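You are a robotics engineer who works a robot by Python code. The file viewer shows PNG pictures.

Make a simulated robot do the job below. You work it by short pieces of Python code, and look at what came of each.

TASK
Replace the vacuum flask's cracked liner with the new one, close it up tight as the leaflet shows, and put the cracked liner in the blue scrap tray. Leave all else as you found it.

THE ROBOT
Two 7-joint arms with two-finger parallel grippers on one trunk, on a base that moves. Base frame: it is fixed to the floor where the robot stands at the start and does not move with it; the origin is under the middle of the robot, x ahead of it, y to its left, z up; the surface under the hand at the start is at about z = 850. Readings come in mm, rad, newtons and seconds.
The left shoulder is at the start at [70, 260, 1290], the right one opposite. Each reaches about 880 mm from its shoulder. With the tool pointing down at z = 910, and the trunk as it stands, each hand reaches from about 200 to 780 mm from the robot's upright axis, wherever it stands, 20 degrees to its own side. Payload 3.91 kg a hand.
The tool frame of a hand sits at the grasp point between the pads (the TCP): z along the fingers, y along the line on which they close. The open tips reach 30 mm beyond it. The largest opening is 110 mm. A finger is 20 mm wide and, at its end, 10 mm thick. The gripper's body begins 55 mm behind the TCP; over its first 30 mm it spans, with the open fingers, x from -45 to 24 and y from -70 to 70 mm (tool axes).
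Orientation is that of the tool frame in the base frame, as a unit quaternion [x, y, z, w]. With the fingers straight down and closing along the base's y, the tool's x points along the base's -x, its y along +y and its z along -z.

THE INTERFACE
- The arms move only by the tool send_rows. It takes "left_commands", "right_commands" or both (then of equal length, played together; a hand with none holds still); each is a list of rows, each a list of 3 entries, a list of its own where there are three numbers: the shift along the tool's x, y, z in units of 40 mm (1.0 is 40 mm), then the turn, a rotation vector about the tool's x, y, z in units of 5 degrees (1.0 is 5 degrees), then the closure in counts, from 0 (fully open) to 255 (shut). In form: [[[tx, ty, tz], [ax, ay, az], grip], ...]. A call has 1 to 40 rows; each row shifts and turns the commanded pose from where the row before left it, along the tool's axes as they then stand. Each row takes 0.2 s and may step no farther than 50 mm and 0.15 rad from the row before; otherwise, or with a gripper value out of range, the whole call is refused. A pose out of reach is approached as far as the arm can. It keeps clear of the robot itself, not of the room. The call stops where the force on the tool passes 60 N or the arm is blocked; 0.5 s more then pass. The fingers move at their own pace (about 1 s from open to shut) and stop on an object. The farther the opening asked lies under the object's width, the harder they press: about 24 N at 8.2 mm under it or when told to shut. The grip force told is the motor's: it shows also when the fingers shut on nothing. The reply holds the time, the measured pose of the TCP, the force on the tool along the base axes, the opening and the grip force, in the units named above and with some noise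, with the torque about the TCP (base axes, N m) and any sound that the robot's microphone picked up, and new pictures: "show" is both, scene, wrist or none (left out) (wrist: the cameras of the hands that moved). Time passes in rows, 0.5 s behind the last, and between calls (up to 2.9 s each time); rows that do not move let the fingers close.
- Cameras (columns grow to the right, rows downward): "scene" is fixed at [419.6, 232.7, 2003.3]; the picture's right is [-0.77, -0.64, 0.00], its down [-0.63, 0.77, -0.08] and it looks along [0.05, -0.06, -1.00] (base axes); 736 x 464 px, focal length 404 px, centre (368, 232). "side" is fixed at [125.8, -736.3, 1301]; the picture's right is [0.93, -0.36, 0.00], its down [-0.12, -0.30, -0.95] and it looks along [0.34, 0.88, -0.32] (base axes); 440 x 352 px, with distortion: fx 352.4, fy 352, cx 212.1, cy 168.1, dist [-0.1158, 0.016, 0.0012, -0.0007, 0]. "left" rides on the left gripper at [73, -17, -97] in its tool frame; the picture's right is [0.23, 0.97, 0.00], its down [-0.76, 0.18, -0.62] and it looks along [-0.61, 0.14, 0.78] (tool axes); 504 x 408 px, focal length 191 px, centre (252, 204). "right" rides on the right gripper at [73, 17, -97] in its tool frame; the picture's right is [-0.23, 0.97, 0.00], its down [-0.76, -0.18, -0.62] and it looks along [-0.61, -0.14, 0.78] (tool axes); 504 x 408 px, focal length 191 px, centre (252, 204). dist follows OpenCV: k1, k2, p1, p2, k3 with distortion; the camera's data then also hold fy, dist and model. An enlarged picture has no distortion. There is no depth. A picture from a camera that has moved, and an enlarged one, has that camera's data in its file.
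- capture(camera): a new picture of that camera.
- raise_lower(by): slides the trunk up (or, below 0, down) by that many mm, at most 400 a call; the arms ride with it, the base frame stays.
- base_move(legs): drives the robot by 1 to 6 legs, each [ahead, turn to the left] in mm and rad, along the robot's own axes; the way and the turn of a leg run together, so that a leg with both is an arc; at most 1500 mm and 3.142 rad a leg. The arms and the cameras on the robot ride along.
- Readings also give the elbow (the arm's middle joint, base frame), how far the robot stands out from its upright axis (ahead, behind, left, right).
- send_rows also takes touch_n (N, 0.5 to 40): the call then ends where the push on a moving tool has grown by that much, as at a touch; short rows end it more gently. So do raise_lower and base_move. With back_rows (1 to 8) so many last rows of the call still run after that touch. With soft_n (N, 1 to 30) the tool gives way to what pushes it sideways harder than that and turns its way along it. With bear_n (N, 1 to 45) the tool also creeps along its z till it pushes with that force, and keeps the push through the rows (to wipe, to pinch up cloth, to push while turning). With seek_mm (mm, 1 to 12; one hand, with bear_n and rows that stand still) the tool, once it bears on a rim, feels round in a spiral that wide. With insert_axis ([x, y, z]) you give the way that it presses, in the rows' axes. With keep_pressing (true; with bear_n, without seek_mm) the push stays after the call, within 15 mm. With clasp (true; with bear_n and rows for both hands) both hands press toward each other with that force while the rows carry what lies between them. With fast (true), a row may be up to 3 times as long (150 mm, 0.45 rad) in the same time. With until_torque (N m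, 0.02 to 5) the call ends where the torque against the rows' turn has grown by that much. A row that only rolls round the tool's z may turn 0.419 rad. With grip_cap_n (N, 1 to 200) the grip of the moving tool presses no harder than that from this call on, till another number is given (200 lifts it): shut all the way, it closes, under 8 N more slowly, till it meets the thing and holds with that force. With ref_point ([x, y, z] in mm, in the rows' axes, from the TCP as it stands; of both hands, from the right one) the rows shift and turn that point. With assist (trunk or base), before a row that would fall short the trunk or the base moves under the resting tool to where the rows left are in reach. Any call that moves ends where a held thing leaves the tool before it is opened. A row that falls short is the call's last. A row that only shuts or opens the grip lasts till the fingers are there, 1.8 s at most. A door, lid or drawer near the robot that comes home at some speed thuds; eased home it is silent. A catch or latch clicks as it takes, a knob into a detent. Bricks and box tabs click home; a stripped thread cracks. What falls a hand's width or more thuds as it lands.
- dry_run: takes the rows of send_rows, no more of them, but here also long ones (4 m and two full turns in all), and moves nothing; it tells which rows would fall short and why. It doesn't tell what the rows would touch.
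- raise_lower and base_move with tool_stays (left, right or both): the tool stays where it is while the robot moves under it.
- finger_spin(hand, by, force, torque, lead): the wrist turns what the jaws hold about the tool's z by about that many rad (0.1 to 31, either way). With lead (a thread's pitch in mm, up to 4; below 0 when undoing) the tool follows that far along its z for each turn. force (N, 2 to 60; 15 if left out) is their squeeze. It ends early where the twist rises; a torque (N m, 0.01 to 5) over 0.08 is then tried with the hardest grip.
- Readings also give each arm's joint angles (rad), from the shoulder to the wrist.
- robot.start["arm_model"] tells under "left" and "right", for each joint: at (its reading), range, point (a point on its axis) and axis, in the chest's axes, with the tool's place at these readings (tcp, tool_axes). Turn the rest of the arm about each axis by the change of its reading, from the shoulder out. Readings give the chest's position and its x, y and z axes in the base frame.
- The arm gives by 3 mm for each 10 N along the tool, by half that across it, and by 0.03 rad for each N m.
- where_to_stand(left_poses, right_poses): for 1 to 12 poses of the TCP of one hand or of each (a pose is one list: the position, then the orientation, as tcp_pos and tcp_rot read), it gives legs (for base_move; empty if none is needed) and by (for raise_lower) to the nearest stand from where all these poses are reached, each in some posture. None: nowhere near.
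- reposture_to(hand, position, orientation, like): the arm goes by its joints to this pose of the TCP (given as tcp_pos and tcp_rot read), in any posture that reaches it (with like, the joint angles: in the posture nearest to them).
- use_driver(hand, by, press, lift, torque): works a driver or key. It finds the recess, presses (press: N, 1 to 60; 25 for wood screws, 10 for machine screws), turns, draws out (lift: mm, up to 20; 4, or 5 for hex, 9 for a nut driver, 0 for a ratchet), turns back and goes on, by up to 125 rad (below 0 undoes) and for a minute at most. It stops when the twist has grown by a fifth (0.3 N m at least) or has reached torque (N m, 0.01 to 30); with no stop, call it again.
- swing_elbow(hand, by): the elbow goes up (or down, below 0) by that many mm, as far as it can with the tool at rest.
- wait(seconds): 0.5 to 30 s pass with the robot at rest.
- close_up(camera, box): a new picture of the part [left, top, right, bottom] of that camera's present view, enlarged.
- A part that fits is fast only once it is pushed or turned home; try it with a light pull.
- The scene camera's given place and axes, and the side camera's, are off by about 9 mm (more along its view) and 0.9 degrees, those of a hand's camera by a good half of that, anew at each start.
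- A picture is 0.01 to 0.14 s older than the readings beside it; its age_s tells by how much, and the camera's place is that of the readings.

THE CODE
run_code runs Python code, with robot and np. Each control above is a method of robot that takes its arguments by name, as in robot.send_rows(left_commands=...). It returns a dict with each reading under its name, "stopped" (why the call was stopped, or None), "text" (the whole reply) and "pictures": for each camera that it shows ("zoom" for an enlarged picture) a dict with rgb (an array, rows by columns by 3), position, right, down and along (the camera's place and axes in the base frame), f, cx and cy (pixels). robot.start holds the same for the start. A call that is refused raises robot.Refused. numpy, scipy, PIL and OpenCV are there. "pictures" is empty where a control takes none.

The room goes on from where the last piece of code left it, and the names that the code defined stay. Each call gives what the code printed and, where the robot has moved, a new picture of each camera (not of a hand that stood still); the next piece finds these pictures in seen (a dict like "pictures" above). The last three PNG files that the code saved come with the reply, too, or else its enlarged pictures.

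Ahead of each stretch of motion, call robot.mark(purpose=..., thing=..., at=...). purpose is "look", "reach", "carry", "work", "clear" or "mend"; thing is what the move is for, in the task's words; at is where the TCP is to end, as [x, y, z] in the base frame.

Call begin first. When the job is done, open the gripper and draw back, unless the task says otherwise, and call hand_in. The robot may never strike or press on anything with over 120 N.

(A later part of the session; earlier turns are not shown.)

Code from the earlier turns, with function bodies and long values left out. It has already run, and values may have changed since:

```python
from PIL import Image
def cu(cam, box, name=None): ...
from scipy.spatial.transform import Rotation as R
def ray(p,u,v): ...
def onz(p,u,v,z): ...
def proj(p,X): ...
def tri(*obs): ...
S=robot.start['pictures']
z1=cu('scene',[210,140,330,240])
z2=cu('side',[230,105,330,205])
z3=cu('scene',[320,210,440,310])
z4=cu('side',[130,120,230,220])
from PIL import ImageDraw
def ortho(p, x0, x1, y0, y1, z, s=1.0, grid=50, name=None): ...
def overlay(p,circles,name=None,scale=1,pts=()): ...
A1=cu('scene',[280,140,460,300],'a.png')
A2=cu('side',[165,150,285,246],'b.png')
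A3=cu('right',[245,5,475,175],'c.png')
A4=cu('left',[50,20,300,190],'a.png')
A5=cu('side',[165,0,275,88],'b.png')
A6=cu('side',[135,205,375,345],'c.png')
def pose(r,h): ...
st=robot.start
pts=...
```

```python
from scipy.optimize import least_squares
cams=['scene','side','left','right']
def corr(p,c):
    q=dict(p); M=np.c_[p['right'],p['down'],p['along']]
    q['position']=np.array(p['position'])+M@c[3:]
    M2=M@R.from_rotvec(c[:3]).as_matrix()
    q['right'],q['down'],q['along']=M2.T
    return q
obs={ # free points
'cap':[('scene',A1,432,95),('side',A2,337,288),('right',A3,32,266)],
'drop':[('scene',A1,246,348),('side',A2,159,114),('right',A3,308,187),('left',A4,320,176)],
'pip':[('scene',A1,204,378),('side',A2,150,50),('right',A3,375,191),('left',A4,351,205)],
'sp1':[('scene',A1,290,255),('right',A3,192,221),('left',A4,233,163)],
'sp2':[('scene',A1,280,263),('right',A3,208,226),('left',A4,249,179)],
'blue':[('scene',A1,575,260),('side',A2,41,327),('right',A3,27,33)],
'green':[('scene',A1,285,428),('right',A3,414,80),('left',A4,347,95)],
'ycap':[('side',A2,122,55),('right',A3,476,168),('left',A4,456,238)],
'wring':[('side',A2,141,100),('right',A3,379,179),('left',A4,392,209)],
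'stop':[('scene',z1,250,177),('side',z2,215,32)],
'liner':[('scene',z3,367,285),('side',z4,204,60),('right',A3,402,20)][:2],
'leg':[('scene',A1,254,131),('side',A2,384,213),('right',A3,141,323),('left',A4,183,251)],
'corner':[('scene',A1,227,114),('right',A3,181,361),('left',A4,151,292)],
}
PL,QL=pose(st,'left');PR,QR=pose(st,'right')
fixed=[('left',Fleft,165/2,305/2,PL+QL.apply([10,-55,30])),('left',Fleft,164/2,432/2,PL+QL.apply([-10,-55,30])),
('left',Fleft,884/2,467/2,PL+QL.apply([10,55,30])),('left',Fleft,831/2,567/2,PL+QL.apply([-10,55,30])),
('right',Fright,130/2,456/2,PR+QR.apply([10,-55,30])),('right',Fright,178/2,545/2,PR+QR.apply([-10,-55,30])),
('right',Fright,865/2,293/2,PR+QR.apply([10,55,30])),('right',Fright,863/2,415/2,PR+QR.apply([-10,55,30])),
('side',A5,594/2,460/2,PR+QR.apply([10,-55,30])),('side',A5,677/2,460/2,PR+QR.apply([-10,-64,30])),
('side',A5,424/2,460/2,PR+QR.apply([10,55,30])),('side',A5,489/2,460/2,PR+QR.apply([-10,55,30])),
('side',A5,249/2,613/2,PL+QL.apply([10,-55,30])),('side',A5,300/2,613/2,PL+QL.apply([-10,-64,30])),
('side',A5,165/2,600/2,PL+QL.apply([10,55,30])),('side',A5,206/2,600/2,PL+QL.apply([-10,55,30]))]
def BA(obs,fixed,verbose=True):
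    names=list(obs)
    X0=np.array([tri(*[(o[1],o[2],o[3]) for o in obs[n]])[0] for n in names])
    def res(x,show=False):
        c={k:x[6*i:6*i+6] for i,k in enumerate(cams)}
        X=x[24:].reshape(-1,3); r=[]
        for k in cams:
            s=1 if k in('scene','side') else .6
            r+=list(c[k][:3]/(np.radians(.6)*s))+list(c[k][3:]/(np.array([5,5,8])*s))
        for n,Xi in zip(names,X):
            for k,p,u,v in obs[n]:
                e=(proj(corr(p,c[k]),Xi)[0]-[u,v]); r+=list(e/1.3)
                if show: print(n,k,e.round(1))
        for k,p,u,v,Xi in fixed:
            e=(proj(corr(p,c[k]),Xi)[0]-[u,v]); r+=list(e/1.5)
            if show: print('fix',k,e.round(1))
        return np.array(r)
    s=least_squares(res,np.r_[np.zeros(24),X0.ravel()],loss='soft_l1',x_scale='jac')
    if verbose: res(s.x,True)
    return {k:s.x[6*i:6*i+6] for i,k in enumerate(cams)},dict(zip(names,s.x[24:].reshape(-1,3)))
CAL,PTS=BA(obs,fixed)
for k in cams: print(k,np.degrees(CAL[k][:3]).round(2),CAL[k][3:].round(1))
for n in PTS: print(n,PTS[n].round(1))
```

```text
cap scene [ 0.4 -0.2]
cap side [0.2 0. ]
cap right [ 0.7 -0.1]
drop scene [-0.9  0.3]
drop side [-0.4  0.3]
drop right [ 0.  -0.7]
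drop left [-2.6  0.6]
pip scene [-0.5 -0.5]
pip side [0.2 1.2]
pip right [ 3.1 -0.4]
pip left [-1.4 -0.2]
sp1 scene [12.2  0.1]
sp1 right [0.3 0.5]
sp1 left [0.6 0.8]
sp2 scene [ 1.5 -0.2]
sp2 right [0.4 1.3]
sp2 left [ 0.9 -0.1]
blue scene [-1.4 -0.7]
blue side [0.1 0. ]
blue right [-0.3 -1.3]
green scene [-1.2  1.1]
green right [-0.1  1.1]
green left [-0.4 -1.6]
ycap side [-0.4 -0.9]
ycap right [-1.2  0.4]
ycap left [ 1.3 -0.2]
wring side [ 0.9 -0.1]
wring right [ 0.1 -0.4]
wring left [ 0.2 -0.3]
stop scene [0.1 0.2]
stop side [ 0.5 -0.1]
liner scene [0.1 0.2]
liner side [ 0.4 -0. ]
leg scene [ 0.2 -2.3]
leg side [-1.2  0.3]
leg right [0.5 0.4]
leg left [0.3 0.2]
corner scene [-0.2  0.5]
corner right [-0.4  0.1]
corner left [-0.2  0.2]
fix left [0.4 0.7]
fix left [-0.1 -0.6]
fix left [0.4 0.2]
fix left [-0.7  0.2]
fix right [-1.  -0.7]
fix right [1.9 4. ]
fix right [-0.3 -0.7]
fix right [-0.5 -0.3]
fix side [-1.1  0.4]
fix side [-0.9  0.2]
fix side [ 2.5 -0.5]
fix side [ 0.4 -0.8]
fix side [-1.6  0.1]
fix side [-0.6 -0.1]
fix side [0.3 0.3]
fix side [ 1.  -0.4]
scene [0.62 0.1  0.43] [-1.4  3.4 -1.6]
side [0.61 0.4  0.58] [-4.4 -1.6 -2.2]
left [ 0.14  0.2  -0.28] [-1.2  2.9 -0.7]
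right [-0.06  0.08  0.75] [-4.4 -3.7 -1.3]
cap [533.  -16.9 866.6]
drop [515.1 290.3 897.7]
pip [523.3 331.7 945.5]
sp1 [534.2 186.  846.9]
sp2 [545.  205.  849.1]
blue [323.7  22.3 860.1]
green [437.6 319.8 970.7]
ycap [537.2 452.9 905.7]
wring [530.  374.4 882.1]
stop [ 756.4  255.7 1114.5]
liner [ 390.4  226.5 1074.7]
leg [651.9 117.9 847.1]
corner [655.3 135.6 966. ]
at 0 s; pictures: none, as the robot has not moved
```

```python
obs['sp1']=obs['sp1'][1:]
CAL,PTS=BA(obs,fixed,False)
for k in cams: print(k,np.degrees(CAL[k][:3]).round(2),CAL[k][3:].round(1))
for n in PTS: print(n,PTS[n].round(1))
def CU(cam,box,name=None): return corr(cu(cam,box,name),CAL[cam])
fx,fy=PTS['stop'][:2]
prof=[(850,58),(874,58),(1030,57),(1058,48),(1071,32),(1092,28),(1095,24),(1114,16)]
C=[(fx,fy,z,r) for z,r in prof]
overlay(corr(z1,CAL['scene']),C,'a.png',1.5); overlay(corr(z2,CAL['side']),C,'b.png',2.2)
lx,ly=PTS['liner'][:2]
prof=[(850,24),(885,45),(1020,45),(1048,23),(1075,22)]
overlay(corr(z4,CAL['side']),[(lx,ly,z,r) for z,r in prof],'c.png',2.2)
```

```text
scene [0.64 0.05 0.45] [-0.6  3.7 -1.3]
side [0.61 0.4  0.59] [-4.5 -1.6 -2.4]
left [ 0.2   0.15 -0.29] [-1.1  3.1 -0.7]
right [-0.03  0.06  0.74] [-4.3 -3.7 -1.3]
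cap [533.  -16.9 866.4]
drop [515.  290.1 897.7]
pip [523.2 331.6 945.5]
sp1 [533.1 185.2 847.6]
sp2 [544.7 204.7 849.4]
blue [323.6  22.3 860.1]
green [437.5 319.6 970.8]
ycap [537.  452.5 905.8]
wring [529.7 374.  882.2]
stop [ 756.4  255.5 1114.5]
liner [ 390.3  226.5 1074.7]
leg [651.7 117.7 847.1]
corner [655.1 135.4 966.2]
at 0 s; pictures: a.png, b.png, c.png
```

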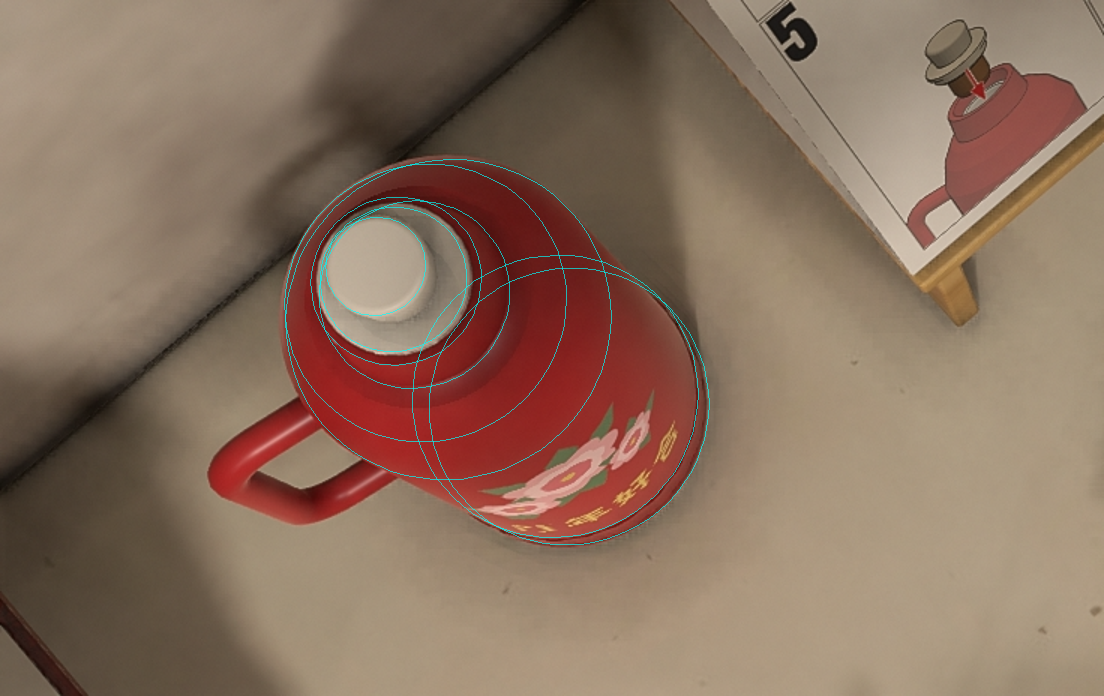

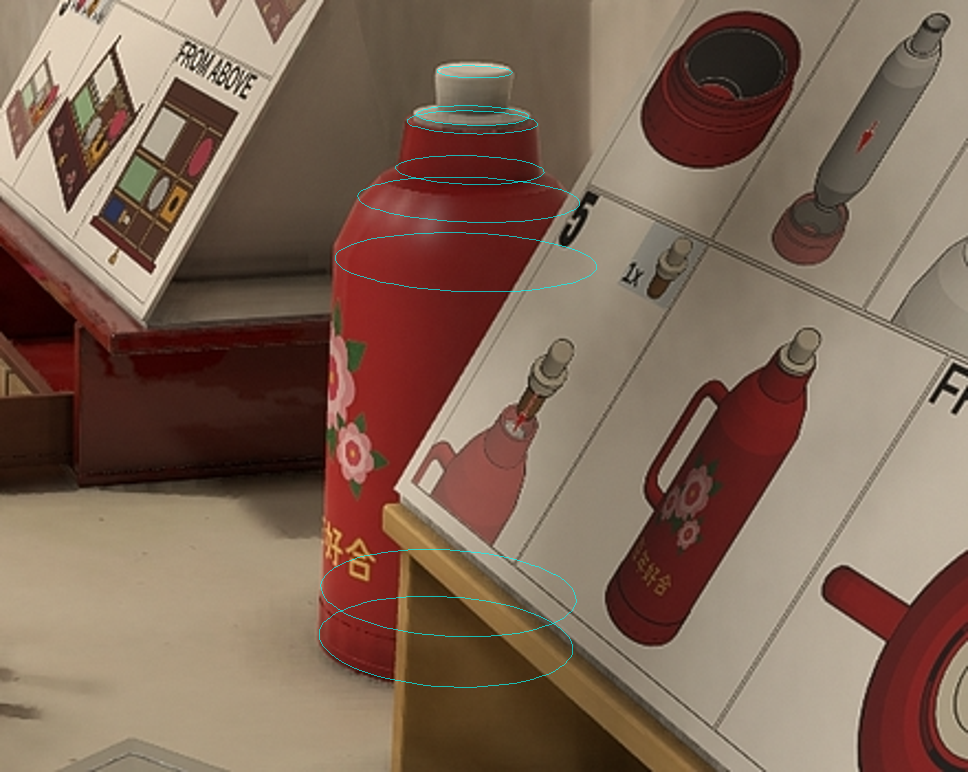

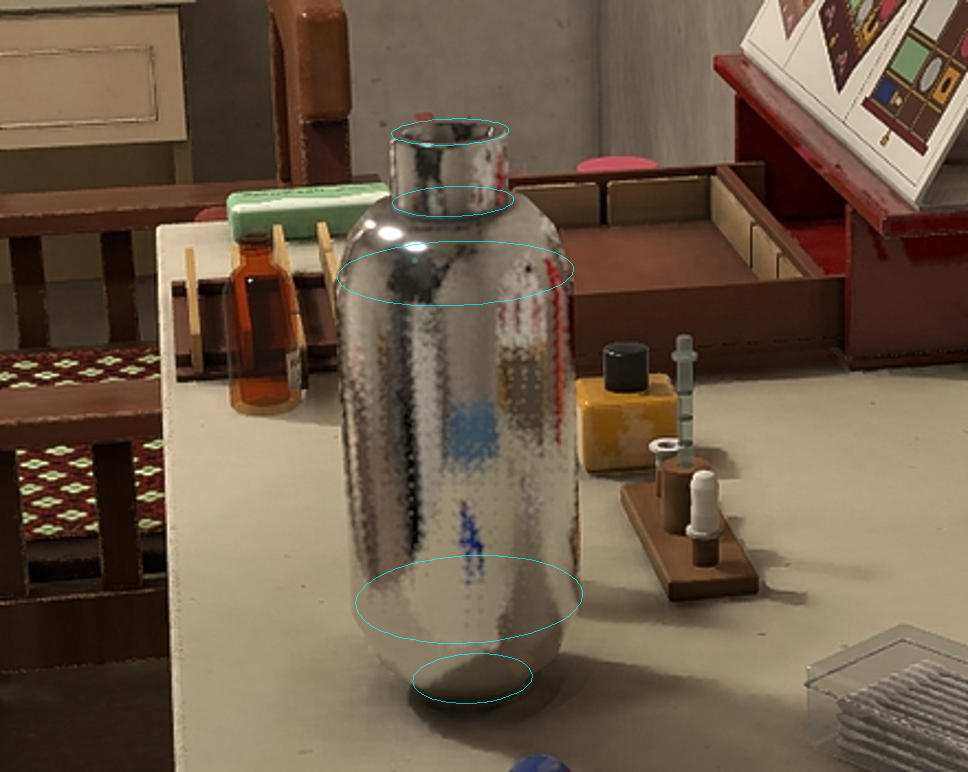

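```python
B1=CU('scene',[400,150,736,440],'a.png')
B2=CU('side',[0,40,390,352],'b.png')
Sc={k:corr(S[k],CAL[k]) for k in cams}
A6c=corr(A6,CAL['side'])
# tray rim corners
T1=CU('scene',[400,110,560,250]); T2=CU('right',[125,0,245,135],'c.png')
for z in (885,890,895,900):
    print(z,[onz(A6c,*q,z)[:2].round(0) for q in ((31,147),(38,213),(278,181),(240,121))],[onz(T1,*q,z)[:2].round(0) for q in ((497,266),(376,378))])
print('table corner',onz(T1,538,260,850),onz(A6c,20,290,850))
print('leaflet top L',tri((Sc['scene'],257,94),(Sc['side'],306,82)),'top R',tri((Sc['side'],420,92),(Sc['scene'],400,-20)))
print('low R',tri((Sc['side'],348,233),(Sc['right'],181,175)))
```

```text
885 [array([244., -53.]), array([ 223., -185.]), array([ 491., -233.]), array([522., -97.])] [array([ 224., -197.]), array([245., -57.])]
890 [array([243., -61.]), array([ 222., -191.]), array([ 486., -239.]), array([ 517., -105.])] [array([ 225., -195.]), array([246., -56.])]
895 [array([241., -69.]), array([ 221., -198.]), array([ 482., -245.]), array([ 512., -112.])] [array([ 226., -193.]), array([247., -55.])]
900 [array([240., -78.]), array([ 219., -205.]), array([ 477., -251.]), array([ 507., -120.])] [array([ 226., -191.]), array([248., -53.])]
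table corner [ 193.16756075 -237.57661307  850.        ] [ 188.85559533 -247.05422909  850.        ]
leaflet top L (array([ 780.55547686,  121.74764432, 1235.5253472 ]), [20.85738923278229, 20.857389232782182]) top R (array([ 738.25016084, -263.36093339, 1233.74008812]), [9.146562537858188, 9.146562537857953])
low R (array([ 598.67429416, -260.88476261,  959.34620802]), [4.889592135084331, 4.889592135084555])
at 0 s; pictures: a.png, b.png, c.png
```

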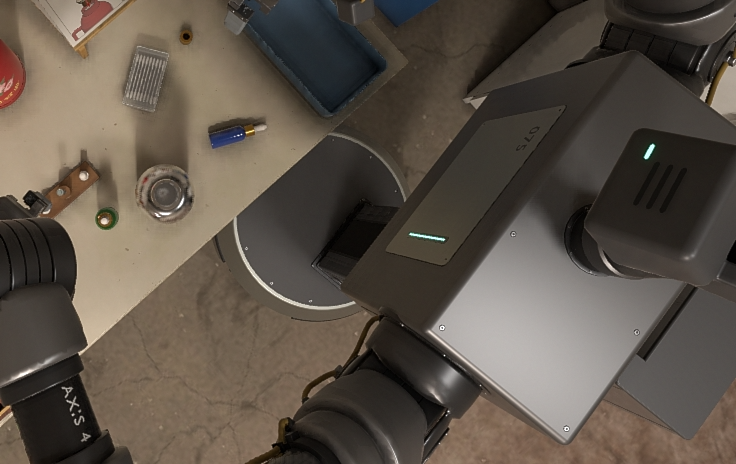

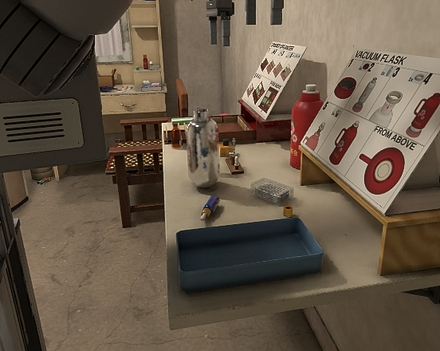

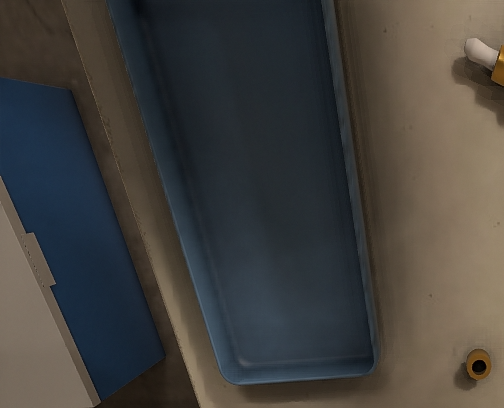

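```python
def ony(p,u,v,y):
    o,d=ray(p,u,v); return o+d*(y-o[1])/d[1]
for y in (-60,-90): print('column',ony(B2,12,215,y).round(),ony(B2,42,345,y).round())
print('chest',ony(B2,103,145,-188).round(),ony(B2,100,63,-188).round(),ony(B2,0,175,-188).round())
print('chest scene',onz(B1,341,290,1150).round(),onz(B1,484,100,1150).round(),onz(B1,424,331,1370).round(),onz(B1,635,52,1370).round())
print('column foot', onz(B1,312,265,300).round(), onz(B1,363,198,300).round())
def lines(p,polys,name=None,scale=1):
    im=Image.fromarray(p['rgb'])
    if scale!=1: im=im.resize((int(im.width*scale),int(im.height*scale)),Image.BICUBIC)
    d=ImageDraw.Draw(im,'RGBA')
    for P in polys:
        P=np.array(P,float); PP=np.concatenate([np.linspace(P[i],P[i+1],8) for i in range(len(P)-1)])
        uv=(proj(p,PP)+0.5)*scale-0.5
        d.line([tuple(a) for a in uv],fill=(0,255,255,200),width=1)
    if name: im.save(name)
    return im
def rect(cx,cy,z,L,W,a):
    c,s=np.cos(np.radians(a)),np.sin(np.radians(a))
    return [[cx+c*i*L/2-s*j*W/2,cy+s*i*L/2+c*j*W/2,z] for i,j in((1,1),(1,-1),(-1,-1),(-1,1),(1,1))]
rr=[rect(368,-146,889,280,142,-8),rect(368,-146,850,280,142,-8)]
lines(A6c,rr,'a.png',2);lines(T1,rr,'b.png',1.2);lines(T2,rr,'c.png',1.5)
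```

```text
column [-37. -60. 989.] [-36. -60. 699.]
column [ -30.  -90. 1003.] [-29. -90. 726.]
chest [ 124. -188. 1135.] [ 133. -188. 1252.] [ -11. -188. 1110.]
chest scene [ 139.  181. 1150.] [ 142. -136. 1150.] [ 125.  175. 1370.] [ 125. -174. 1370.]
column foot [-42. 122. 300.] [-39. -99. 300.]
at 0 s; pictures: a.png, b.png, c.png
```

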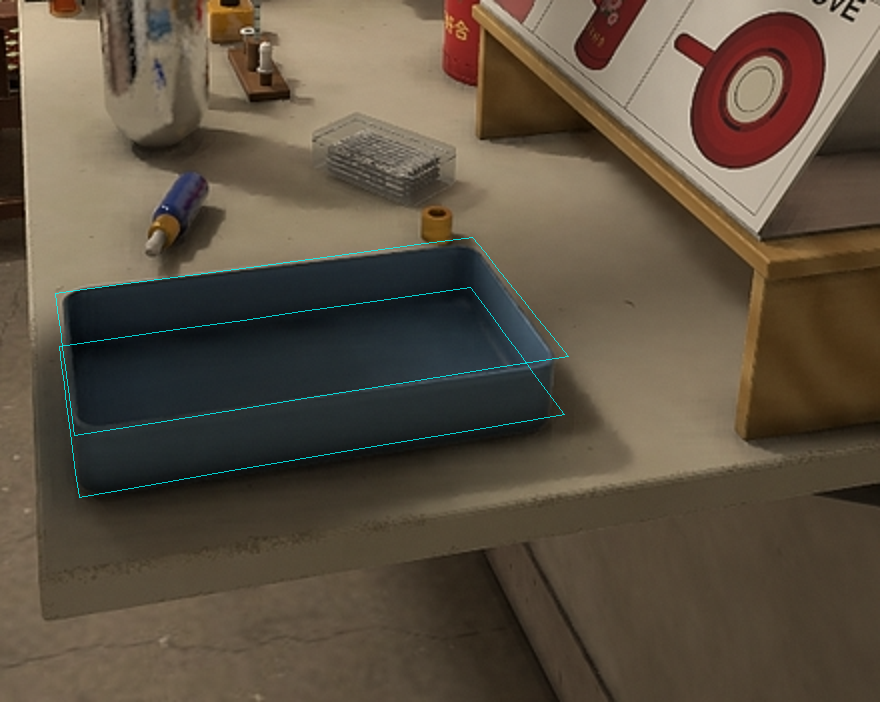

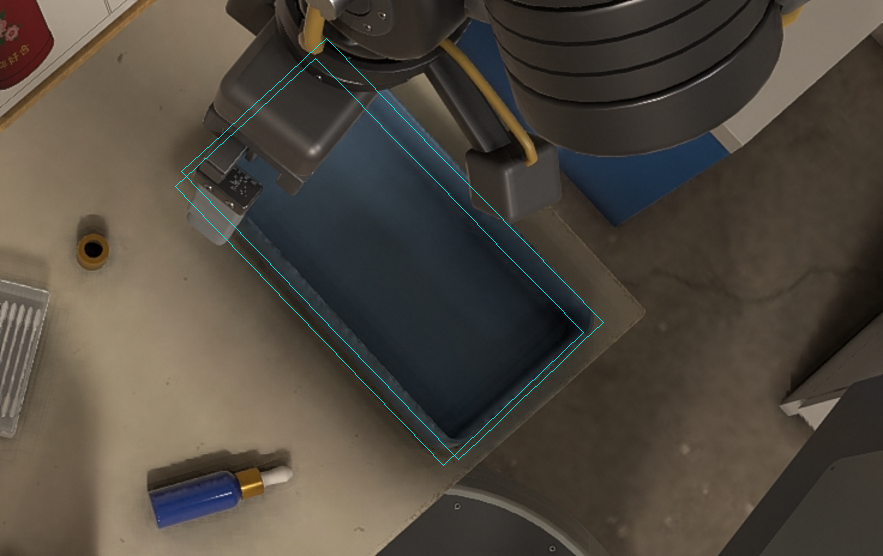

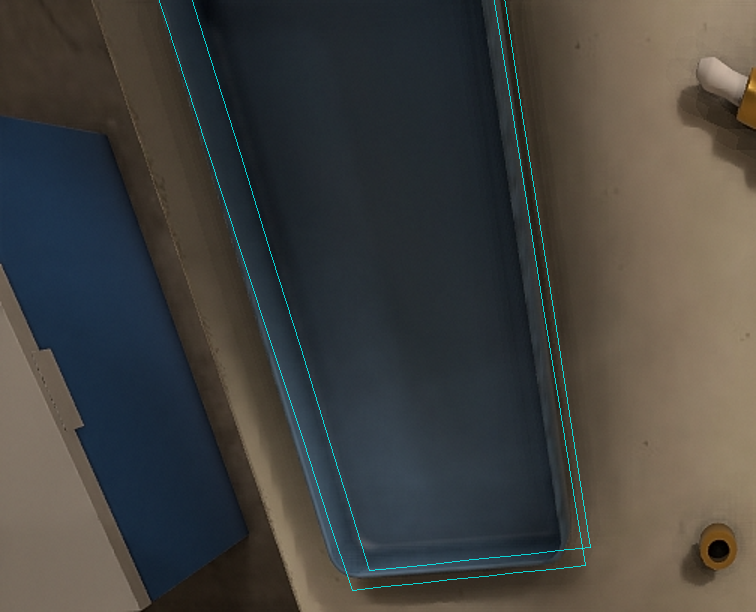

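```python
AM=robot.start['arm_model']
def fk(h,q,full=False):
    m=AM[h]; Rm=np.eye(3); t=np.zeros(3); pts=[]; axs=[]
    for i in range(7):
        a=np.array(m['axis'][i]);a=a/np.linalg.norm(a);p=np.array(m['point'][i])
        pts.append(Rm@p+t); axs.append(Rm@a)
        Ri=R.from_rotvec(a*(q[i]-m['at'][i])).as_matrix()
        t=t+Rm@(p-Ri@p); Rm=Rm@Ri
    P=Rm@np.array(m['tcp'])+t; O=Rm@np.array(m['tool_axes']).T
    return (P,O,np.array(pts),np.array(axs)) if full else (P,O)
def ori(yaw=0,pitch=0):
    # pitch>0: fingers lean toward azimuth yaw; camera is on the side opposite to yaw
    return R.from_euler('z',yaw,degrees=True)*R.from_euler('y',-pitch,degrees=True)*R.from_quat([0,1,0,0])
def ik(h,P,Q,stand,q0,iters=80,margin=0.05):
    x,y,hd,cz=stand; Rb=R.from_euler('z',hd,degrees=True)
    Pt=Rb.inv().apply(np.array(P)-[x,y,cz]); Ot=(Rb.inv()*Q).as_matrix()
    rg=np.array(AM[h]['range']); lo=rg[:,0]+margin; hi=rg[:,1]-margin; q=np.clip(np.array(q0,float),lo,hi)
    for it in range(iters):
        p,O,pts,axs=fk(h,q,True)
        e=np.r_[(Pt-p)/300,R.from_matrix(Ot@O.T).as_rotvec()]
        if np.linalg.norm(e)<1e-3: break
        J=np.r_[np.cross(axs,p-pts).T/300,axs.T]
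        free=np.ones(7,bool)
        for k in range(3):
            Jf=J*free; dq=Jf.T@np.linalg.solve(Jf@Jf.T+0.003*np.eye(6),e)
            bad=((q<=lo+1e-6)&(dq<0))|((q>=hi-1e-6)&(dq>0))
            if not bad.any(): break
            free&=~bad
        dq*=min(1,0.3/max(1e-9,abs(dq).max())); q=np.clip(q+dq,lo,hi)
    return q,float(np.linalg.norm(e)*300),Rb.apply(pts)+[x,y,cz]
print(ori(0,60).as_matrix().round(2))
FX,FY=756.4,255.5
def seq(h,poses,stand,n=6):
    q=np.array(AM[h]['at']); p,O=fk(h,q); Rb=R.from_euler('z',stand[2],degrees=True)
    P0=Rb.apply(p)+[stand[0],stand[1],stand[3]];Q0=Rb*R.from_matrix(O)
    for nm,P,Q in poses:
        w=0
        for s in np.linspace(0,1,n+1)[1:]:
            q,e,pts=ik(h,P0+(np.array(P)-P0)*s,R.from_rotvec((Q*Q0.inv()).as_rotvec()*s)*Q0,stand,q); w=max(w,e)
        print(f'{h} {nm:10s} err {e:5.1f} worst {w:5.1f}',q.round(2),'elbow',pts[3].round())
        P0,Q0=np.array(P,float),Q
RP=[('stop',[FX,FY,1130],ori(30)),('put',[450,70,915],ori(20)),('ring',[FX,FY,1100],ori(30)),('putr',[600,200,885],ori(20)),
('old',[FX,FY,1010],ori(25,60)),('up',[FX-20,FY,1080],ori(25,60)),('mid',[540,50,1060],ori(10,20)),('tray',[400,-155,905],ori(-8,-30)),('up',[450,-100,1100],ori(0,0)),('new',[390,226,1080],ori(30)),('seat',[FX,FY,1140],ori(30))]
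LP=[('shell',[FX,FY,1100],ori(0)),('lift',[FX,FY,1350],ori(0)),('hold',[600,520,1350],ori(0))]
for stand in ([113,41,20,1360],[140,65,25,1360]):
    print(stand); seq('right',RP,stand); seq('left',LP,stand)
f=lambda L:[list(map(float,P))+list(map(float,Q.as_quat())) for n,P,Q in L]
print(robot.where_to_stand(left_poses=f(LP),right_poses=f(RP))['text'])
```

```text
[[-0.5   0.    0.87]
 [ 0.    1.    0.  ]
 [-0.87  0.   -0.5 ]]
[113, 41, 20, 1360]
right stop       err   8.8 worst   8.8 [ 1.75 -0.35 -2.52  0.51 -1.09  0.94  2.42] elbow [ 544.   78. 1399.]
right put        err  62.3 worst  62.3 [ 0.98  0.36 -1.57  1.9  -1.42 -0.54  2.95] elbow [ 588. -173. 1157.]
right ring       err   8.8 worst  46.5 [ 1.7  -0.35 -2.52  0.49 -1.06  0.9   2.43] elbow [ 546.   78. 1379.]
right putr       err   0.0 worst   0.3 [ 1.33 -0.06 -2.    1.17 -1.1  -0.07  2.84] elbow [ 591.   -8. 1259.]
right old        err   0.1 worst   0.1 [ 1.52 -0.01 -2.25  1.4  -0.58 -0.96  2.78] elbow [ 612.  -24. 1322.]
right up         err   0.0 worst   0.0 [ 1.6   0.03 -2.05  1.56 -0.88 -1.    2.9 ] elbow [ 619.  -37. 1357.]
right mid        err 121.3 worst 121.3 [ 1.22  0.64 -1.43  2.15 -1.42 -0.55  2.95] elbow [ 621. -266. 1253.]
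right tray       err  30.3 worst 116.1 [ 0.52  0.99 -1.15  2.1  -1.42 -0.14  2.95] elbow [ 489. -420. 1167.]
right up         err 140.2 worst 140.2 [ 1.2   1.21 -1.29  2.46 -1.42 -0.    2.95] elbow [ 529. -450. 1309.]
right new        err 103.1 worst 206.9 [ 1.57 -0.26 -1.7   1.48 -1.42  0.16  2.95] elbow [ 560.   62. 1356.]
right seat       err   9.0 worst  69.0 [ 1.77 -0.35 -2.52  0.51 -1.1   0.95  2.42] elbow [ 543.   77. 1405.]
left shell      err 282.6 worst 282.6 [-1.1   2.52  0.92  1.77 -0.6   0.32  2.4 ] elbow [ 298.  597. 1493.]
left lift       err 275.3 worst 275.3 [-0.94  2.52  1.28  1.72 -1.15  0.56  2.57] elbow [ 295.  593. 1507.]
left hold       err  78.5 worst 232.8 [-0.91  2.52  1.17  1.51 -1.42  0.5   2.08] elbow [ 268.  585. 1550.]
[140, 65, 25, 1360]
right stop       err   0.2 worst   5.5 [ 1.86 -0.03 -2.19  1.03 -1.15  0.56  2.58] elbow [ 630.   48. 1449.]
right put        err  79.2 worst  79.2 [ 0.8   0.54 -1.46  2.08 -1.42 -0.67  2.95] elbow [ 608. -190. 1126.]
right ring       err   0.2 worst  70.9 [ 1.68 -0.01 -1.86  0.86 -1.42  0.27  2.36] elbow [ 641.   48. 1391.]
right putr       err   0.0 worst   0.2 [ 1.25  0.15 -1.83  1.45 -1.23 -0.28  2.95] elbow [ 647.  -14. 1233.]
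right old        err   0.0 worst   0.2 [ 1.41  0.24 -2.03  1.65 -0.66 -1.2   2.65] elbow [ 672.  -43. 1286.]
right up         err   0.1 worst   0.2 [ 1.26  0.27 -1.52  1.77 -1.29 -1.33  2.8 ] elbow [ 666.  -57. 1249.]
right mid        err  63.3 worst  63.3 [-0.1  -0.35  0.13  2.46 -0.78 -1.96  0.68] elbow [ 255.  -29. 1002.]
right tray       err  91.7 worst  91.7 [-0.55 -0.34  0.49  2.29 -0.01 -1.96 -0.  ] elbow [ 115. -111. 1038.]
right up         err 178.8 worst 178.8 [-0.29 -0.35  0.45  2.46 -0.37 -1.96  0.22] elbow [ 194.  -67. 1007.]
right new        err 140.3 worst 170.7 [-0.17 -0.35 -0.53  2.21 -0.45 -1.96  0.74] elbow [ 220.  -24. 1011.]
right seat       err  60.5 worst 141.7 [ 1.07 -0.26 -0.14  0.88  0.01 -1.96  0.2 ] elbow [ 574.   92. 1213.]
left shell      err 316.4 worst 316.4 [-1.1   2.52  0.94  1.85 -0.55  0.3   2.38] elbow [ 276.  635. 1494.]
left lift       err 310.0 worst 310.0 [-0.93  2.52  1.32  1.8  -1.11  0.56  2.65] elbow [ 272.  630. 1508.]
left hold       err  96.0 worst 266.3 [-0.96  2.52  1.31  1.63 -1.42  0.46  2.17] elbow [ 254.  623. 1541.]
legs: None
by: None
at 0 s; pictures: scene, side
```

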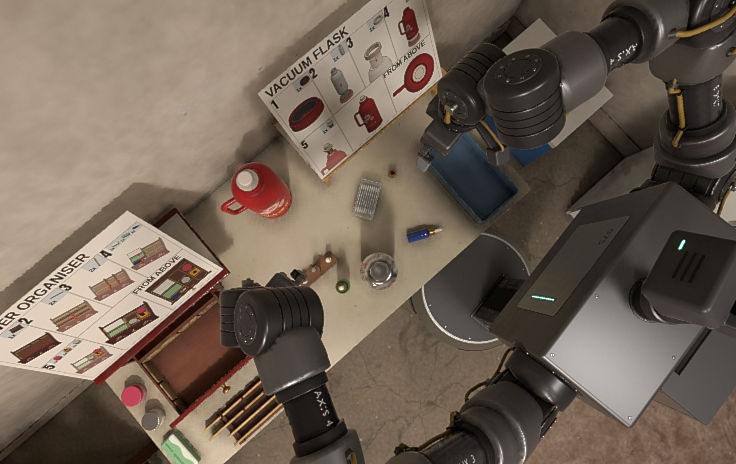

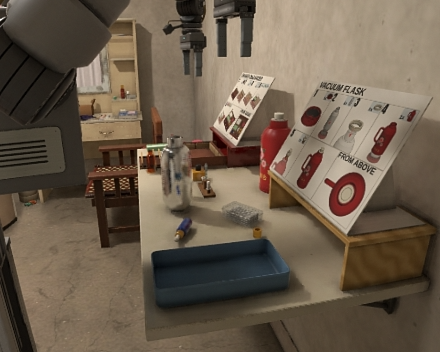

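```python
def row(P0,Q0,P1,Q1,g):
    return [list(map(float,Q0.inv().apply(np.array(P1,float)-P0)/40)),list(map(float,np.degrees((Q0.inv()*Q1).as_rotvec())/5)),int(round(g))]
def dry_stand(h,poses,stand,cur=None,pr=True):
    cur=cur or st
    x,y,hd,cz=stand; Rb=R.from_euler('z',hd,degrees=True)
    P0,Q0=pose(cur,h); rows=[]
    for nm,P,Q in poses:
        P1=Rb.inv().apply(np.array(P,float)-[x,y,cz])+[0,0,1290.5]; Q1=Rb.inv()*Q
        rows.append(row(P0,Q0,P1,Q1,0)); P0,Q0=P1,Q1
    r=robot.dry_run(**{h+'_commands':rows})
    if pr: print(r['text'])
    return r
import time
t=time.time()
r=dry_stand('right',RP[:8],[113,41,20,1400]); print(r.keys(),time.time()-t)
r=dry_stand('left',LP,[113,41,20,1400])
r=dry_stand('right',RP[:8],[130,200,0,1400])
r=dry_stand('left',LP,[130,200,0,1400])
```

```text
right hand would fall short: row 1, 2, 3, 7, 8 (row 1: joint 3 at its end (1 is at the shoulder); short by 14.0 mm and 0.0 rad; another posture of the arm reaches the last pose; with assist the robot looks for a place from which the rows are in reach)
dict_keys(['stopped', 'text', 'right hand would fall short', 'pictures']) 0.7299349308013916
left hand would fall short: row 1, 2, 3 (row 1: joint 2, 5 at its end (1 is at the shoulder); short by 402.0 mm and 0.279 rad; another posture of the arm reaches the last pose; with assist the robot looks for a place from which the rows are in reach)
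right hand would fall short: row 1, 3, 7, 8 (row 1: joint 2, 3 at its end (1 is at the shoulder); short by 9.0 mm and 0.017 rad; another posture of the arm reaches the last pose; with assist the robot looks for a place from which the rows are in reach)
left hand would fall short: row 1, 2, 3 (row 1: joint 2, 5 at its end (1 is at the shoulder); short by 303.0 mm and 0.0 rad; another posture of the arm reaches the last pose; with assist the robot looks for a place from which the rows are in reach)
at 0 s; pictures: scene, side
```

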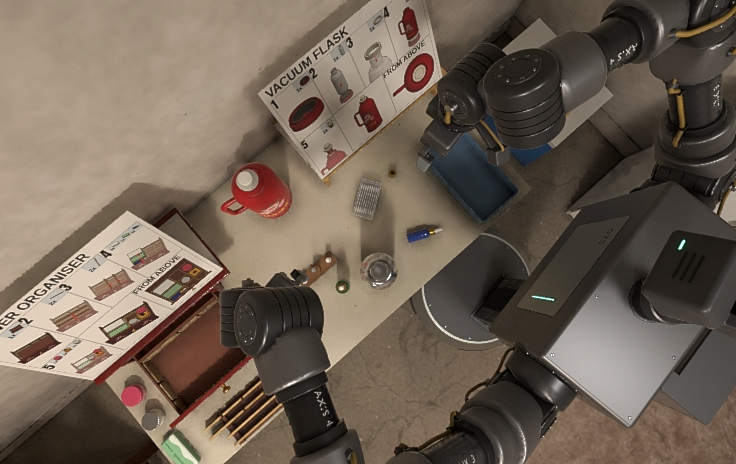

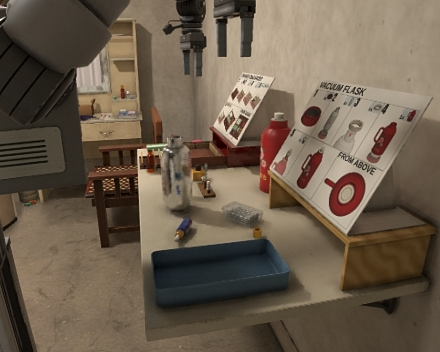

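```python
RG=np.array(AM['left']['range'])
def rod(a,th):
    K=np.array([[0,-a[2],a[1]],[a[2],0,-a[0]],[-a[1],a[0],0]])
    return np.eye(3)+np.sin(th)[:,None,None]*K+(1-np.cos(th))[:,None,None]*(K@K)
def fkv(h,q):
    m=AM[h];n=len(q);Rm=np.tile(np.eye(3),(n,1,1));t=np.zeros((n,3));pts=[];axs=[]
    for i in range(7):
        a=np.array(m['axis'][i]);a=a/np.linalg.norm(a);p=np.array(m['point'][i])
        pts.append(Rm@p+t);axs.append(Rm@a)
        Ri=rod(a,q[:,i]-m['at'][i]); t=t+np.einsum('nij,nj->ni',Rm,p-Ri@p); Rm=Rm@Ri
    return Rm@np.array(m['tcp'])+t, Rm@np.array(m['tool_axes']).T, np.stack(pts,1), np.stack(axs,1)
rng=np.random.default_rng(0)
def sols(h,P,Q,stand,n=150,q0=None,iters=40):
    x,y,hd,cz=stand; Rb=R.from_euler('z',hd,degrees=True)
    Pt=Rb.inv().apply(np.array(P,float)-[x,y,cz]); Ot=(Rb.inv()*Q).as_matrix()
    q=rng.uniform(RG[:,0],RG[:,1],(n,7)) if q0 is None else np.array(q0,float)
    for it in range(iters):
        p,O,pts,axs=fkv(h,q)
        e=np.c_[(Pt-p)/300,R.from_matrix(Ot@O.transpose(0,2,1)).as_rotvec()]
        J=np.concatenate([np.cross(axs,p[:,None]-pts)/300,axs],2).transpose(0,2,1)
        dq=np.einsum('nji,nj->ni',J,np.linalg.solve(J@J.transpose(0,2,1)+0.002*np.eye(6),e[...,None])[...,0])
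        dq*=np.minimum(1,0.6/np.maximum(1e-9,abs(dq).max(1)))[:,None]; q=q+dq
        mid=RG.mean(1); q=(q-mid+np.pi)%(2*np.pi)-np.pi+mid
    p,O,pts,axs=fkv(h,q); ok=(np.linalg.norm(p-Pt,axis=1)<1)&(np.linalg.norm(e,axis=1)<0.01)
    mg=np.minimum(q-RG[:,0],RG[:,1]-q)
    ok&=mg.min(1)>0
    W=pts@Rb.as_matrix().T+[x,y,cz]
    return q[ok],mg[ok],W[ok]
def show(h,nm,P,Q,stand,k=6,n=300):
    q,mg,W=sols(h,P,Q,stand,n)
    o=np.argsort(-mg.min(1)); kept=[]
    print(h,nm,len(q))
    for i in o:
        if all(abs(q[i]-q[j]).max()>0.7 for j in kept):
            kept.append(i); print('   ',q[i].round(2),'m %.2f'%mg[i].min(),'elbow',W[i,3].round())
        if len(kept)>=k: break
stand=[113,41,20,1400]
t=time.time()
for a in LP: show('left',*a,stand)
for a in RP: show('right',*a,stand)
print(time.time()-t)
```

```text
left shell 59
    [ 1.29 -0.35 -0.12  0.23 -0.62 -1.53  0.63] m 0.05 elbow [ 463.  304. 1332.]
left lift 22
    [ 1.72 -0.38  0.19  0.13 -0.46 -1.88  0.5 ] m 0.02 elbow [ 460.  299. 1484.]
left hold 8
    [ 2.24 -0.2   2.35  1.18  1.28  0.83 -2.76] m 0.19 elbow [ 398.  362. 1615.]
    [ 2.23  0.28 -2.36  1.16 -1.33  0.8   1.94] m 0.14 elbow [ 347.  492. 1611.]
right stop 65
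    [ 1.37 -0.27 -0.09  0.17 -0.99 -1.53  1.1 ] m 0.13 elbow [ 573.   42. 1359.]
    [ 1.06 -0.33 -0.2   0.79  0.07 -1.88  0.15] m 0.07 elbow [ 529.   54. 1254.]
    [ 1.18 -0.39 -0.34  0.53  0.82 -1.81 -0.49] m 0.01 elbow [ 525.   78. 1294.]
right put 45
    [ 1.44 -0.02 -2.38  1.98 -0.84 -0.41 -2.82] m 0.18 elbow [ 608.  -26. 1330.]
    [-0.05  0.02 -0.58  2.   -0.02 -1.95  0.6 ] m 0.06 elbow [ 271. -170. 1021.]
    [-0.14 -0.26 -0.16  1.98 -0.75 -1.98  0.84] m 0.03 elbow [ 213.  -91. 1035.]
    [ 0.2   0.23 -1.08  1.98  0.78 -1.98  0.34] m 0.02 elbow [ 372. -205. 1036.]
right ring 63
    [ 1.32 -0.27 -0.14  0.18 -0.91 -1.48  1.03] m 0.13 elbow [ 570.   42. 1341.]
    [ 1.04 -0.33 -0.15  0.74 -0.14 -1.81  0.32] m 0.07 elbow [ 528.   49. 1246.]
    [ 1.1  -0.37 -0.31  0.6   0.62 -1.77 -0.32] m 0.03 elbow [ 522.   69. 1268.]
right putr 95
    [ 1.19 -0.07 -1.86  1.   -1.15 -0.19  2.65] m 0.32 elbow [ 572.  -10. 1251.]
    [ 0.58 -0.2  -0.31  0.96 -1.23 -1.56  1.59] m 0.20 elbow [ 452.  -24. 1108.]
    [ 0.4  -0.21 -0.46  1.22  0.   -1.68  0.5 ] m 0.19 elbow [ 395.  -34. 1073.]
    [ 0.44 -0.25 -0.61  1.14  0.74 -1.66 -0.09] m 0.15 elbow [ 397.  -15. 1083.]
    [ 0.91 -0.06 -1.13  0.86 -1.4  -0.78  2.27] m 0.07 elbow [ 537.  -28. 1180.]
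right old 104
    [ 1.    0.19 -1.63  1.34  0.13 -1.07  1.47] m 0.59 elbow [ 579. -110. 1194.]
    [ 1.26  0.12 -1.99  1.33 -0.24 -1.05  2.17] m 0.52 elbow [ 609.  -74. 1274.]
    [ 0.71  0.11 -1.2   1.31  0.44 -0.97  0.75] m 0.51 elbow [ 512. -104. 1120.]
    [ 0.43 -0.19 -0.59  1.3   0.54 -0.73 -0.02] m 0.22 elbow [ 405.  -37. 1076.]
    [ 1.5  -0.11 -2.43  1.3  -0.51 -0.9   2.9 ] m 0.10 elbow [ 595.    6. 1349.]
right up 76
    [ 1.07  0.23 -1.52  1.56 -0.12 -1.25  1.6 ] m 0.64 elbow [ 597. -121. 1221.]
    [ 0.82  0.17 -1.28  1.54  0.43 -1.21  0.82] m 0.57 elbow [ 544. -116. 1148.]
    [ 1.33  0.17 -1.8   1.53 -0.58 -1.17  2.32] m 0.57 elbow [ 622.  -85. 1302.]
    [ 0.55 -0.06 -0.88  1.51  0.74 -1.03  0.07] m 0.35 elbow [ 454.  -64. 1090.]
right mid 6
    [ 1.76  0.05 -2.25  2.3  -1.18 -0.52 -2.35] m 0.21 elbow [ 620.  -48. 1454.]
right tray 7
    [ 1.25 -0.29  2.34  2.07  1.09 -0.17 -2.83] m 0.11 elbow [ 560.   20. 1263.]
right up 0
right new 8
    [ 1.59 -0.28 -1.79  1.86 -1.35 -0.05 -2.75] m 0.12 elbow [ 555.   69. 1401.]
right seat 68
    [ 1.34 -0.28 -0.    0.27 -1.   -1.65  1.1 ] m 0.12 elbow [ 571.   42. 1346.]
    [ 1.08 -0.34 -0.23  0.79  0.15 -1.91  0.08] m 0.07 elbow [ 530.   55. 1259.]
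1.8987481594085693
at 0 s; pictures: none, as the robot has not moved
```

```python
t=time.time()
for z in (900,1110,1335):
    print('TCP z',z,'(chest 1425) right arm; columns y; E elbow-down / U elbow-up margins (x10)')
    ys=list(range(100,-601,-70)); print('     ',' '.join('%5d'%y for y in ys))
    for x in range(750,199,-70):
        s=''
        for y in ys:
            q,mg,W=sols('right',[x,y,z],ori(0),[0,0,0,1425],70,iters=25)
            m=mg[:,:6].min(1) if len(q) else np.array([])
            E=m[q[:,5]<-1.0] if len(q) else []; U=m[q[:,5]>=-1.0] if len(q) else []
            s+='   %s/%s'%(str(min(9,int(max(E)*10))) if len(E) else '-',str(min(9,int(max(U)*10))) if len(U) else '-')
        print('%5d'%x,s)
print(time.time()-t)
```

```text
TCP z 900 (chest 1425) right arm; columns y; E elbow-down / U elbow-up margins (x10)
        100    30   -40  -110  -180  -250  -320  -390  -460  -530  -600
  750    -/-   -/-   -/-   -/-   -/-   -/-   -/-   -/-   -/-   -/-   -/-
  680    -/-   -/-   -/-   -/-   -/-   -/-   -/-   -/-   -/-   -/-   -/-
  610    -/-   -/-   2/1   3/2   4/4   4/4   5/4   5/4   5/2   1/-   -/-
  540    -/-   1/1   2/3   3/4   3/4   3/5   3/4   3/5   4/5   5/5   6/2
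  470    0/0   1/2   2/3   2/3   2/3   2/5   2/4   2/5   2/5   3/5   4/4
  400    1/0   2/1   2/0   2/3   1/4   1/5   1/4   2/5   2/5   2/6   3/6
  330    1/-   2/2   1/0   1/2   1/1   2/4   1/4   1/3   1/5   2/6   2/5
  260    2/0   1/1   1/3   2/3   2/1   2/3   2/3   2/4   1/5   1/7   2/8
TCP z 1110 (chest 1425) right arm; columns y; E elbow-down / U elbow-up margins (x10)
        100    30   -40  -110  -180  -250  -320  -390  -460  -530  -600
  750    -/-   -/-   -/-   -/-   -/-   1/-   -/-   -/-   -/-   -/-   -/-
  680    -/-   0/-   1/-   2/2   1/2   0/2   1/3   2/2   3/-   3/-   -/-
  610    -/-   0/0   -/2   -/3   -/3   -/3   -/2   -/3   -/2   0/3   3/0
  540    -/0   -/2   -/-   -/4   -/3   -/3   -/2   -/3   -/1   -/2   -/2
  470    -/0   -/1   -/4   -/1   -/-   -/3   -/2   -/2   -/3   -/2   -/3
  400    -/0   -/2   -/-   -/3   -/2   -/-   -/1   -/2   -/3   -/4   -/4
  330    -/0   -/2   -/2   -/1   -/0   -/0   -/0   -/1   -/2   -/4   -/5
  260    -/-   -/0   -/1   -/-   -/-   -/-   -/-   -/-   -/0   -/2   -/4
TCP z 1335 (chest 1425) right arm; columns y; E elbow-down / U elbow-up margins (x10)
        100    30   -40  -110  -180  -250  -320  -390  -460  -530  -600
  750    -/-   -/-   -/-   -/-   1/-   1/-   1/-   -/-   -/-   -/-   -/-
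  680    -/-   0/-   -/-   -/-   -/0   -/0   -/-   -/-   -/-   1/-   -/-
  610    -/-   -/-   -/2   -/2   -/0   -/1   -/2   -/2   -/0   -/2   0/-
  540    -/-   -/1   -/1   -/0   -/0   -/2   -/1   -/1   -/1   -/2   -/2
  470    -/0   -/3   -/4   -/-   -/-   -/3   -/2   -/1   -/2   -/4   -/3
  400    -/1   -/3   -/4   -/3   -/2   -/-   -/2   -/2   -/3   -/4   -/4
  330    -/1   -/3   -/2   -/1   -/0   -/-   -/-   -/0   -/2   -/3   -/5
  260    -/1   -/2   -/0   -/-   -/-   -/-   -/-   -/-   -/0   -/2   -/3
8.46360158920288
at 0 s; pictures: none, as the robot has not moved
```

```python
def orif(yaw,pitch): return ori(yaw,pitch)*R.from_euler('z',180,degrees=True)
LX,LY=390.3,226.5
def back(P,Q,d): return np.array(P,float)-Q.apply([0,0,d])
def hback(P,yaw,d,dz=0): return np.array(P,float)+[-d*np.cos(np.radians(yaw)),-d*np.sin(np.radians(yaw)),dz]
def RPs(y1=35,y2=70,pt=60):
    return [('a',[560,0,1300],ori(110,0)),('b',hback([FX,FY,1005],y1,130,60),orif(y1,pt)),('old',hback([FX,FY,1005],y1,8),orif(y1,pt)),('up',hback([FX,FY,1075],y1,8),orif(y1,pt)),
    ('c',[580,150,1080],orif(y1,pt-10)),('d',[470,-80,1040],orif(5,10)),('e',[400,-155,960],orif(-8,pt-90)),('tray',[400,-155,905],orif(-8,pt-90)),('f',[420,-150,1020],orif(0,-20)),
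    ('g',hback([LX,LY,1000],y2,130,50),orif(y2,pt)),('new',hback([LX,LY,997],y2,8),orif(y2,pt)),('h',hback([LX,LY,1080],y2,8),orif(y2,pt)),('i',[560,200,1090],orif((y1+y2)/2,pt)),('up',hback([FX,FY,1075],y1,8),orif(y1,pt)),('old',hback([FX,FY,1005],y1,8),orif(y1,pt))]
def rel(P,stand):
    return R.from_euler('z',-stand[2],degrees=True).apply([P[0]-stand[0],P[1]-stand[1],0])[:2].round()
for stand in ([150,60,10,1425],[140,100,8,1425],[130,140,5,1425],[130,200,0,1425]):
    print(stand,'flask',rel([FX,FY],stand),'new',rel([LX,LY],stand),'tray',rel([400,-155],stand))
    for y2 in (60,90):
        r=dry_stand('right',RPs(38,y2),stand,pr=False); print('   ',y2,r['text'][:200])
ZO=CU('scene',[150,190,290,330],'a.png')
print('organiser shelf corner',tri((Sc['scene'],229,270),(corr(Fleft,CAL['left']),595/2,511/2)))
print('organiser leaflet corner',tri((Sc['scene'],223,266),(corr(Fleft,CAL['left']),588/2,551/2)))
print('wall',onz(corr(z1,CAL['scene']),0,325,850),onz(corr(z1,CAL['scene']),380,5,850))
```

```text
[150, 60, 10, 1425] flask [631.  87.] new [266. 122.] tray [ 209. -255.]
    60 right hand would fall short: row 6, 10, 11, 12, 13, 14 (row 6: joint 3, 4 at its end (1 is at the shoulder); short by 22.0 mm and 0.07 rad; another posture of the arm reaches the last pose; with assis
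    90 right hand would fall short: row 6, 10 (row 6: joint 3, 4 at its end (1 is at the shoulder); short by 22.0 mm and 0.07 rad; another posture of the arm reaches the last pose; with assist the robot look
[140, 100, 8, 1425] flask [632.  68.] new [265.  90.] tray [ 222. -289.]
    60 right hand would fall short: row 6, 10, 11, 12, 13 (row 6: joint 3, 4 at its end (1 is at the shoulder); short by 22.0 mm and 0.07 rad; another posture of the arm reaches the last pose; with assist th
    90 right hand would fall short: row 6, 10 (row 6: joint 3, 4 at its end (1 is at the shoulder); short by 22.0 mm and 0.07 rad; another posture of the arm reaches the last pose; with assist the robot look
[130, 140, 5, 1425] flask [634.  60.] new [267.  63.] tray [ 243. -317.]
    60 right hand would fall short: row 10, 11, 12, 13 (row 10: joint 3, 4 at its end (1 is at the shoulder); short by 219.0 mm and 1.309 rad; another posture of the arm reaches the last pose; with assist th
    90 every row is in reach
[130, 200, 0, 1425] flask [626.  56.] new [260.  26.] tray [ 270. -355.]
    60 right hand would fall short: row 10, 11, 12, 13 (row 10: joint 3, 4 at its end (1 is at the shoulder); short by 193.0 mm and 1.169 rad; another posture of the arm reaches the last pose; with assist th
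    90 every row is in reach
organiser shelf corner (array([701.83859909, 477.85012249, 916.78776892]), [1.9276955624047492, 1.9276955624044767])
organiser leaflet corner (array([715.75873651, 476.09153062, 936.5037829 ]), [2.5204384420609833, 2.5204384420610997])
wall [917.12608717 429.70941383 850.        ] [865.08084793 126.061804   850.        ]
at 0 s; pictures: scene, side, a.png
```

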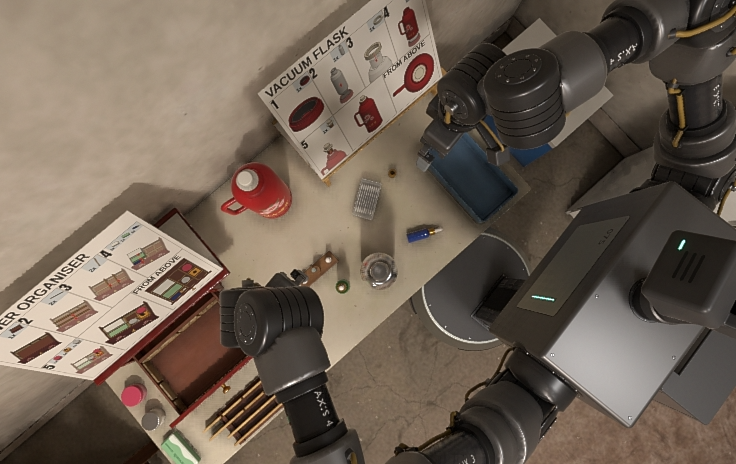

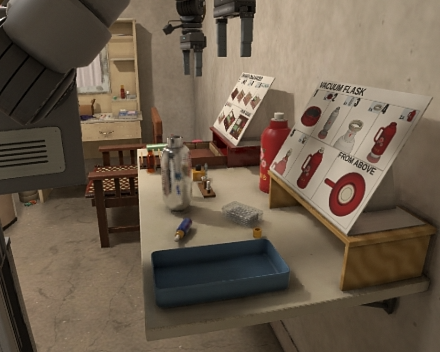

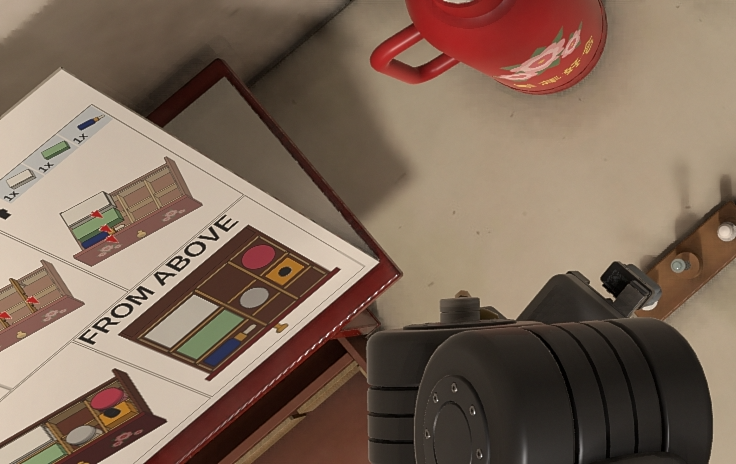

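```python
for q in ((390,128),(467,165),(425,187),(463,120),(388,172)):
    X=onz(T1,*q,1445); print(q,(X-PR).round(), np.hypot(*(X-PR)[:2]).round())
A5c=corr(A5,CAL['side'])
for q in ((0,122),(22,98),(42,118),(20,143),(20,88)):
    X=ony(A5c,*q,371); print(q,(X-PL).round())
Z=CU('scene',[240,70,340,190],'a.png'); Z2=CU('side',[280,60,340,120],'b.png')
z1c=corr(z1,CAL['scene']); Flc=corr(Fleft,CAL['left'])
print('handle low corner',tri((z1c,200,340),(Flc,338/2,598/2)))
for z in (1010,1020,1030): 
    X=onz(z1c,147,320,z); print('handle top corner',X.round(),np.hypot(X[0]-FX,X[1]-FY).round(),np.degrees(np.arctan2(X[1]-FY,X[0]-FX)).round())
```

```text
(390, 128) [-64.  21. 116.] 68.0
(467, 165) [-99.  14. 116.] 100.0
(425, 187) [-91.  32. 116.] 97.0
(463, 120) [-86.  -1. 116.] 86.0
(388, 172) [-75.  37. 116.] 84.0
(0, 122) [-97. -17. 113.]
(22, 98) [-78. -17. 131.]
(42, 118) [-62. -17. 117.]
(20, 143) [-81. -17.  98.]
(20, 88) [-79. -17. 138.]
handle low corner (array([786.96956643, 349.64276503, 929.68072698]), [0.6722180483723224, 0.6722180483722646])
handle top corner [ 789.  351. 1010.] 101.0 71.0
handle top corner [ 785.  350. 1020.] 99.0 73.0
handle top corner [ 781.  349. 1030.] 97.0 75.0
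at 0 s; pictures: a.png, b.png
```

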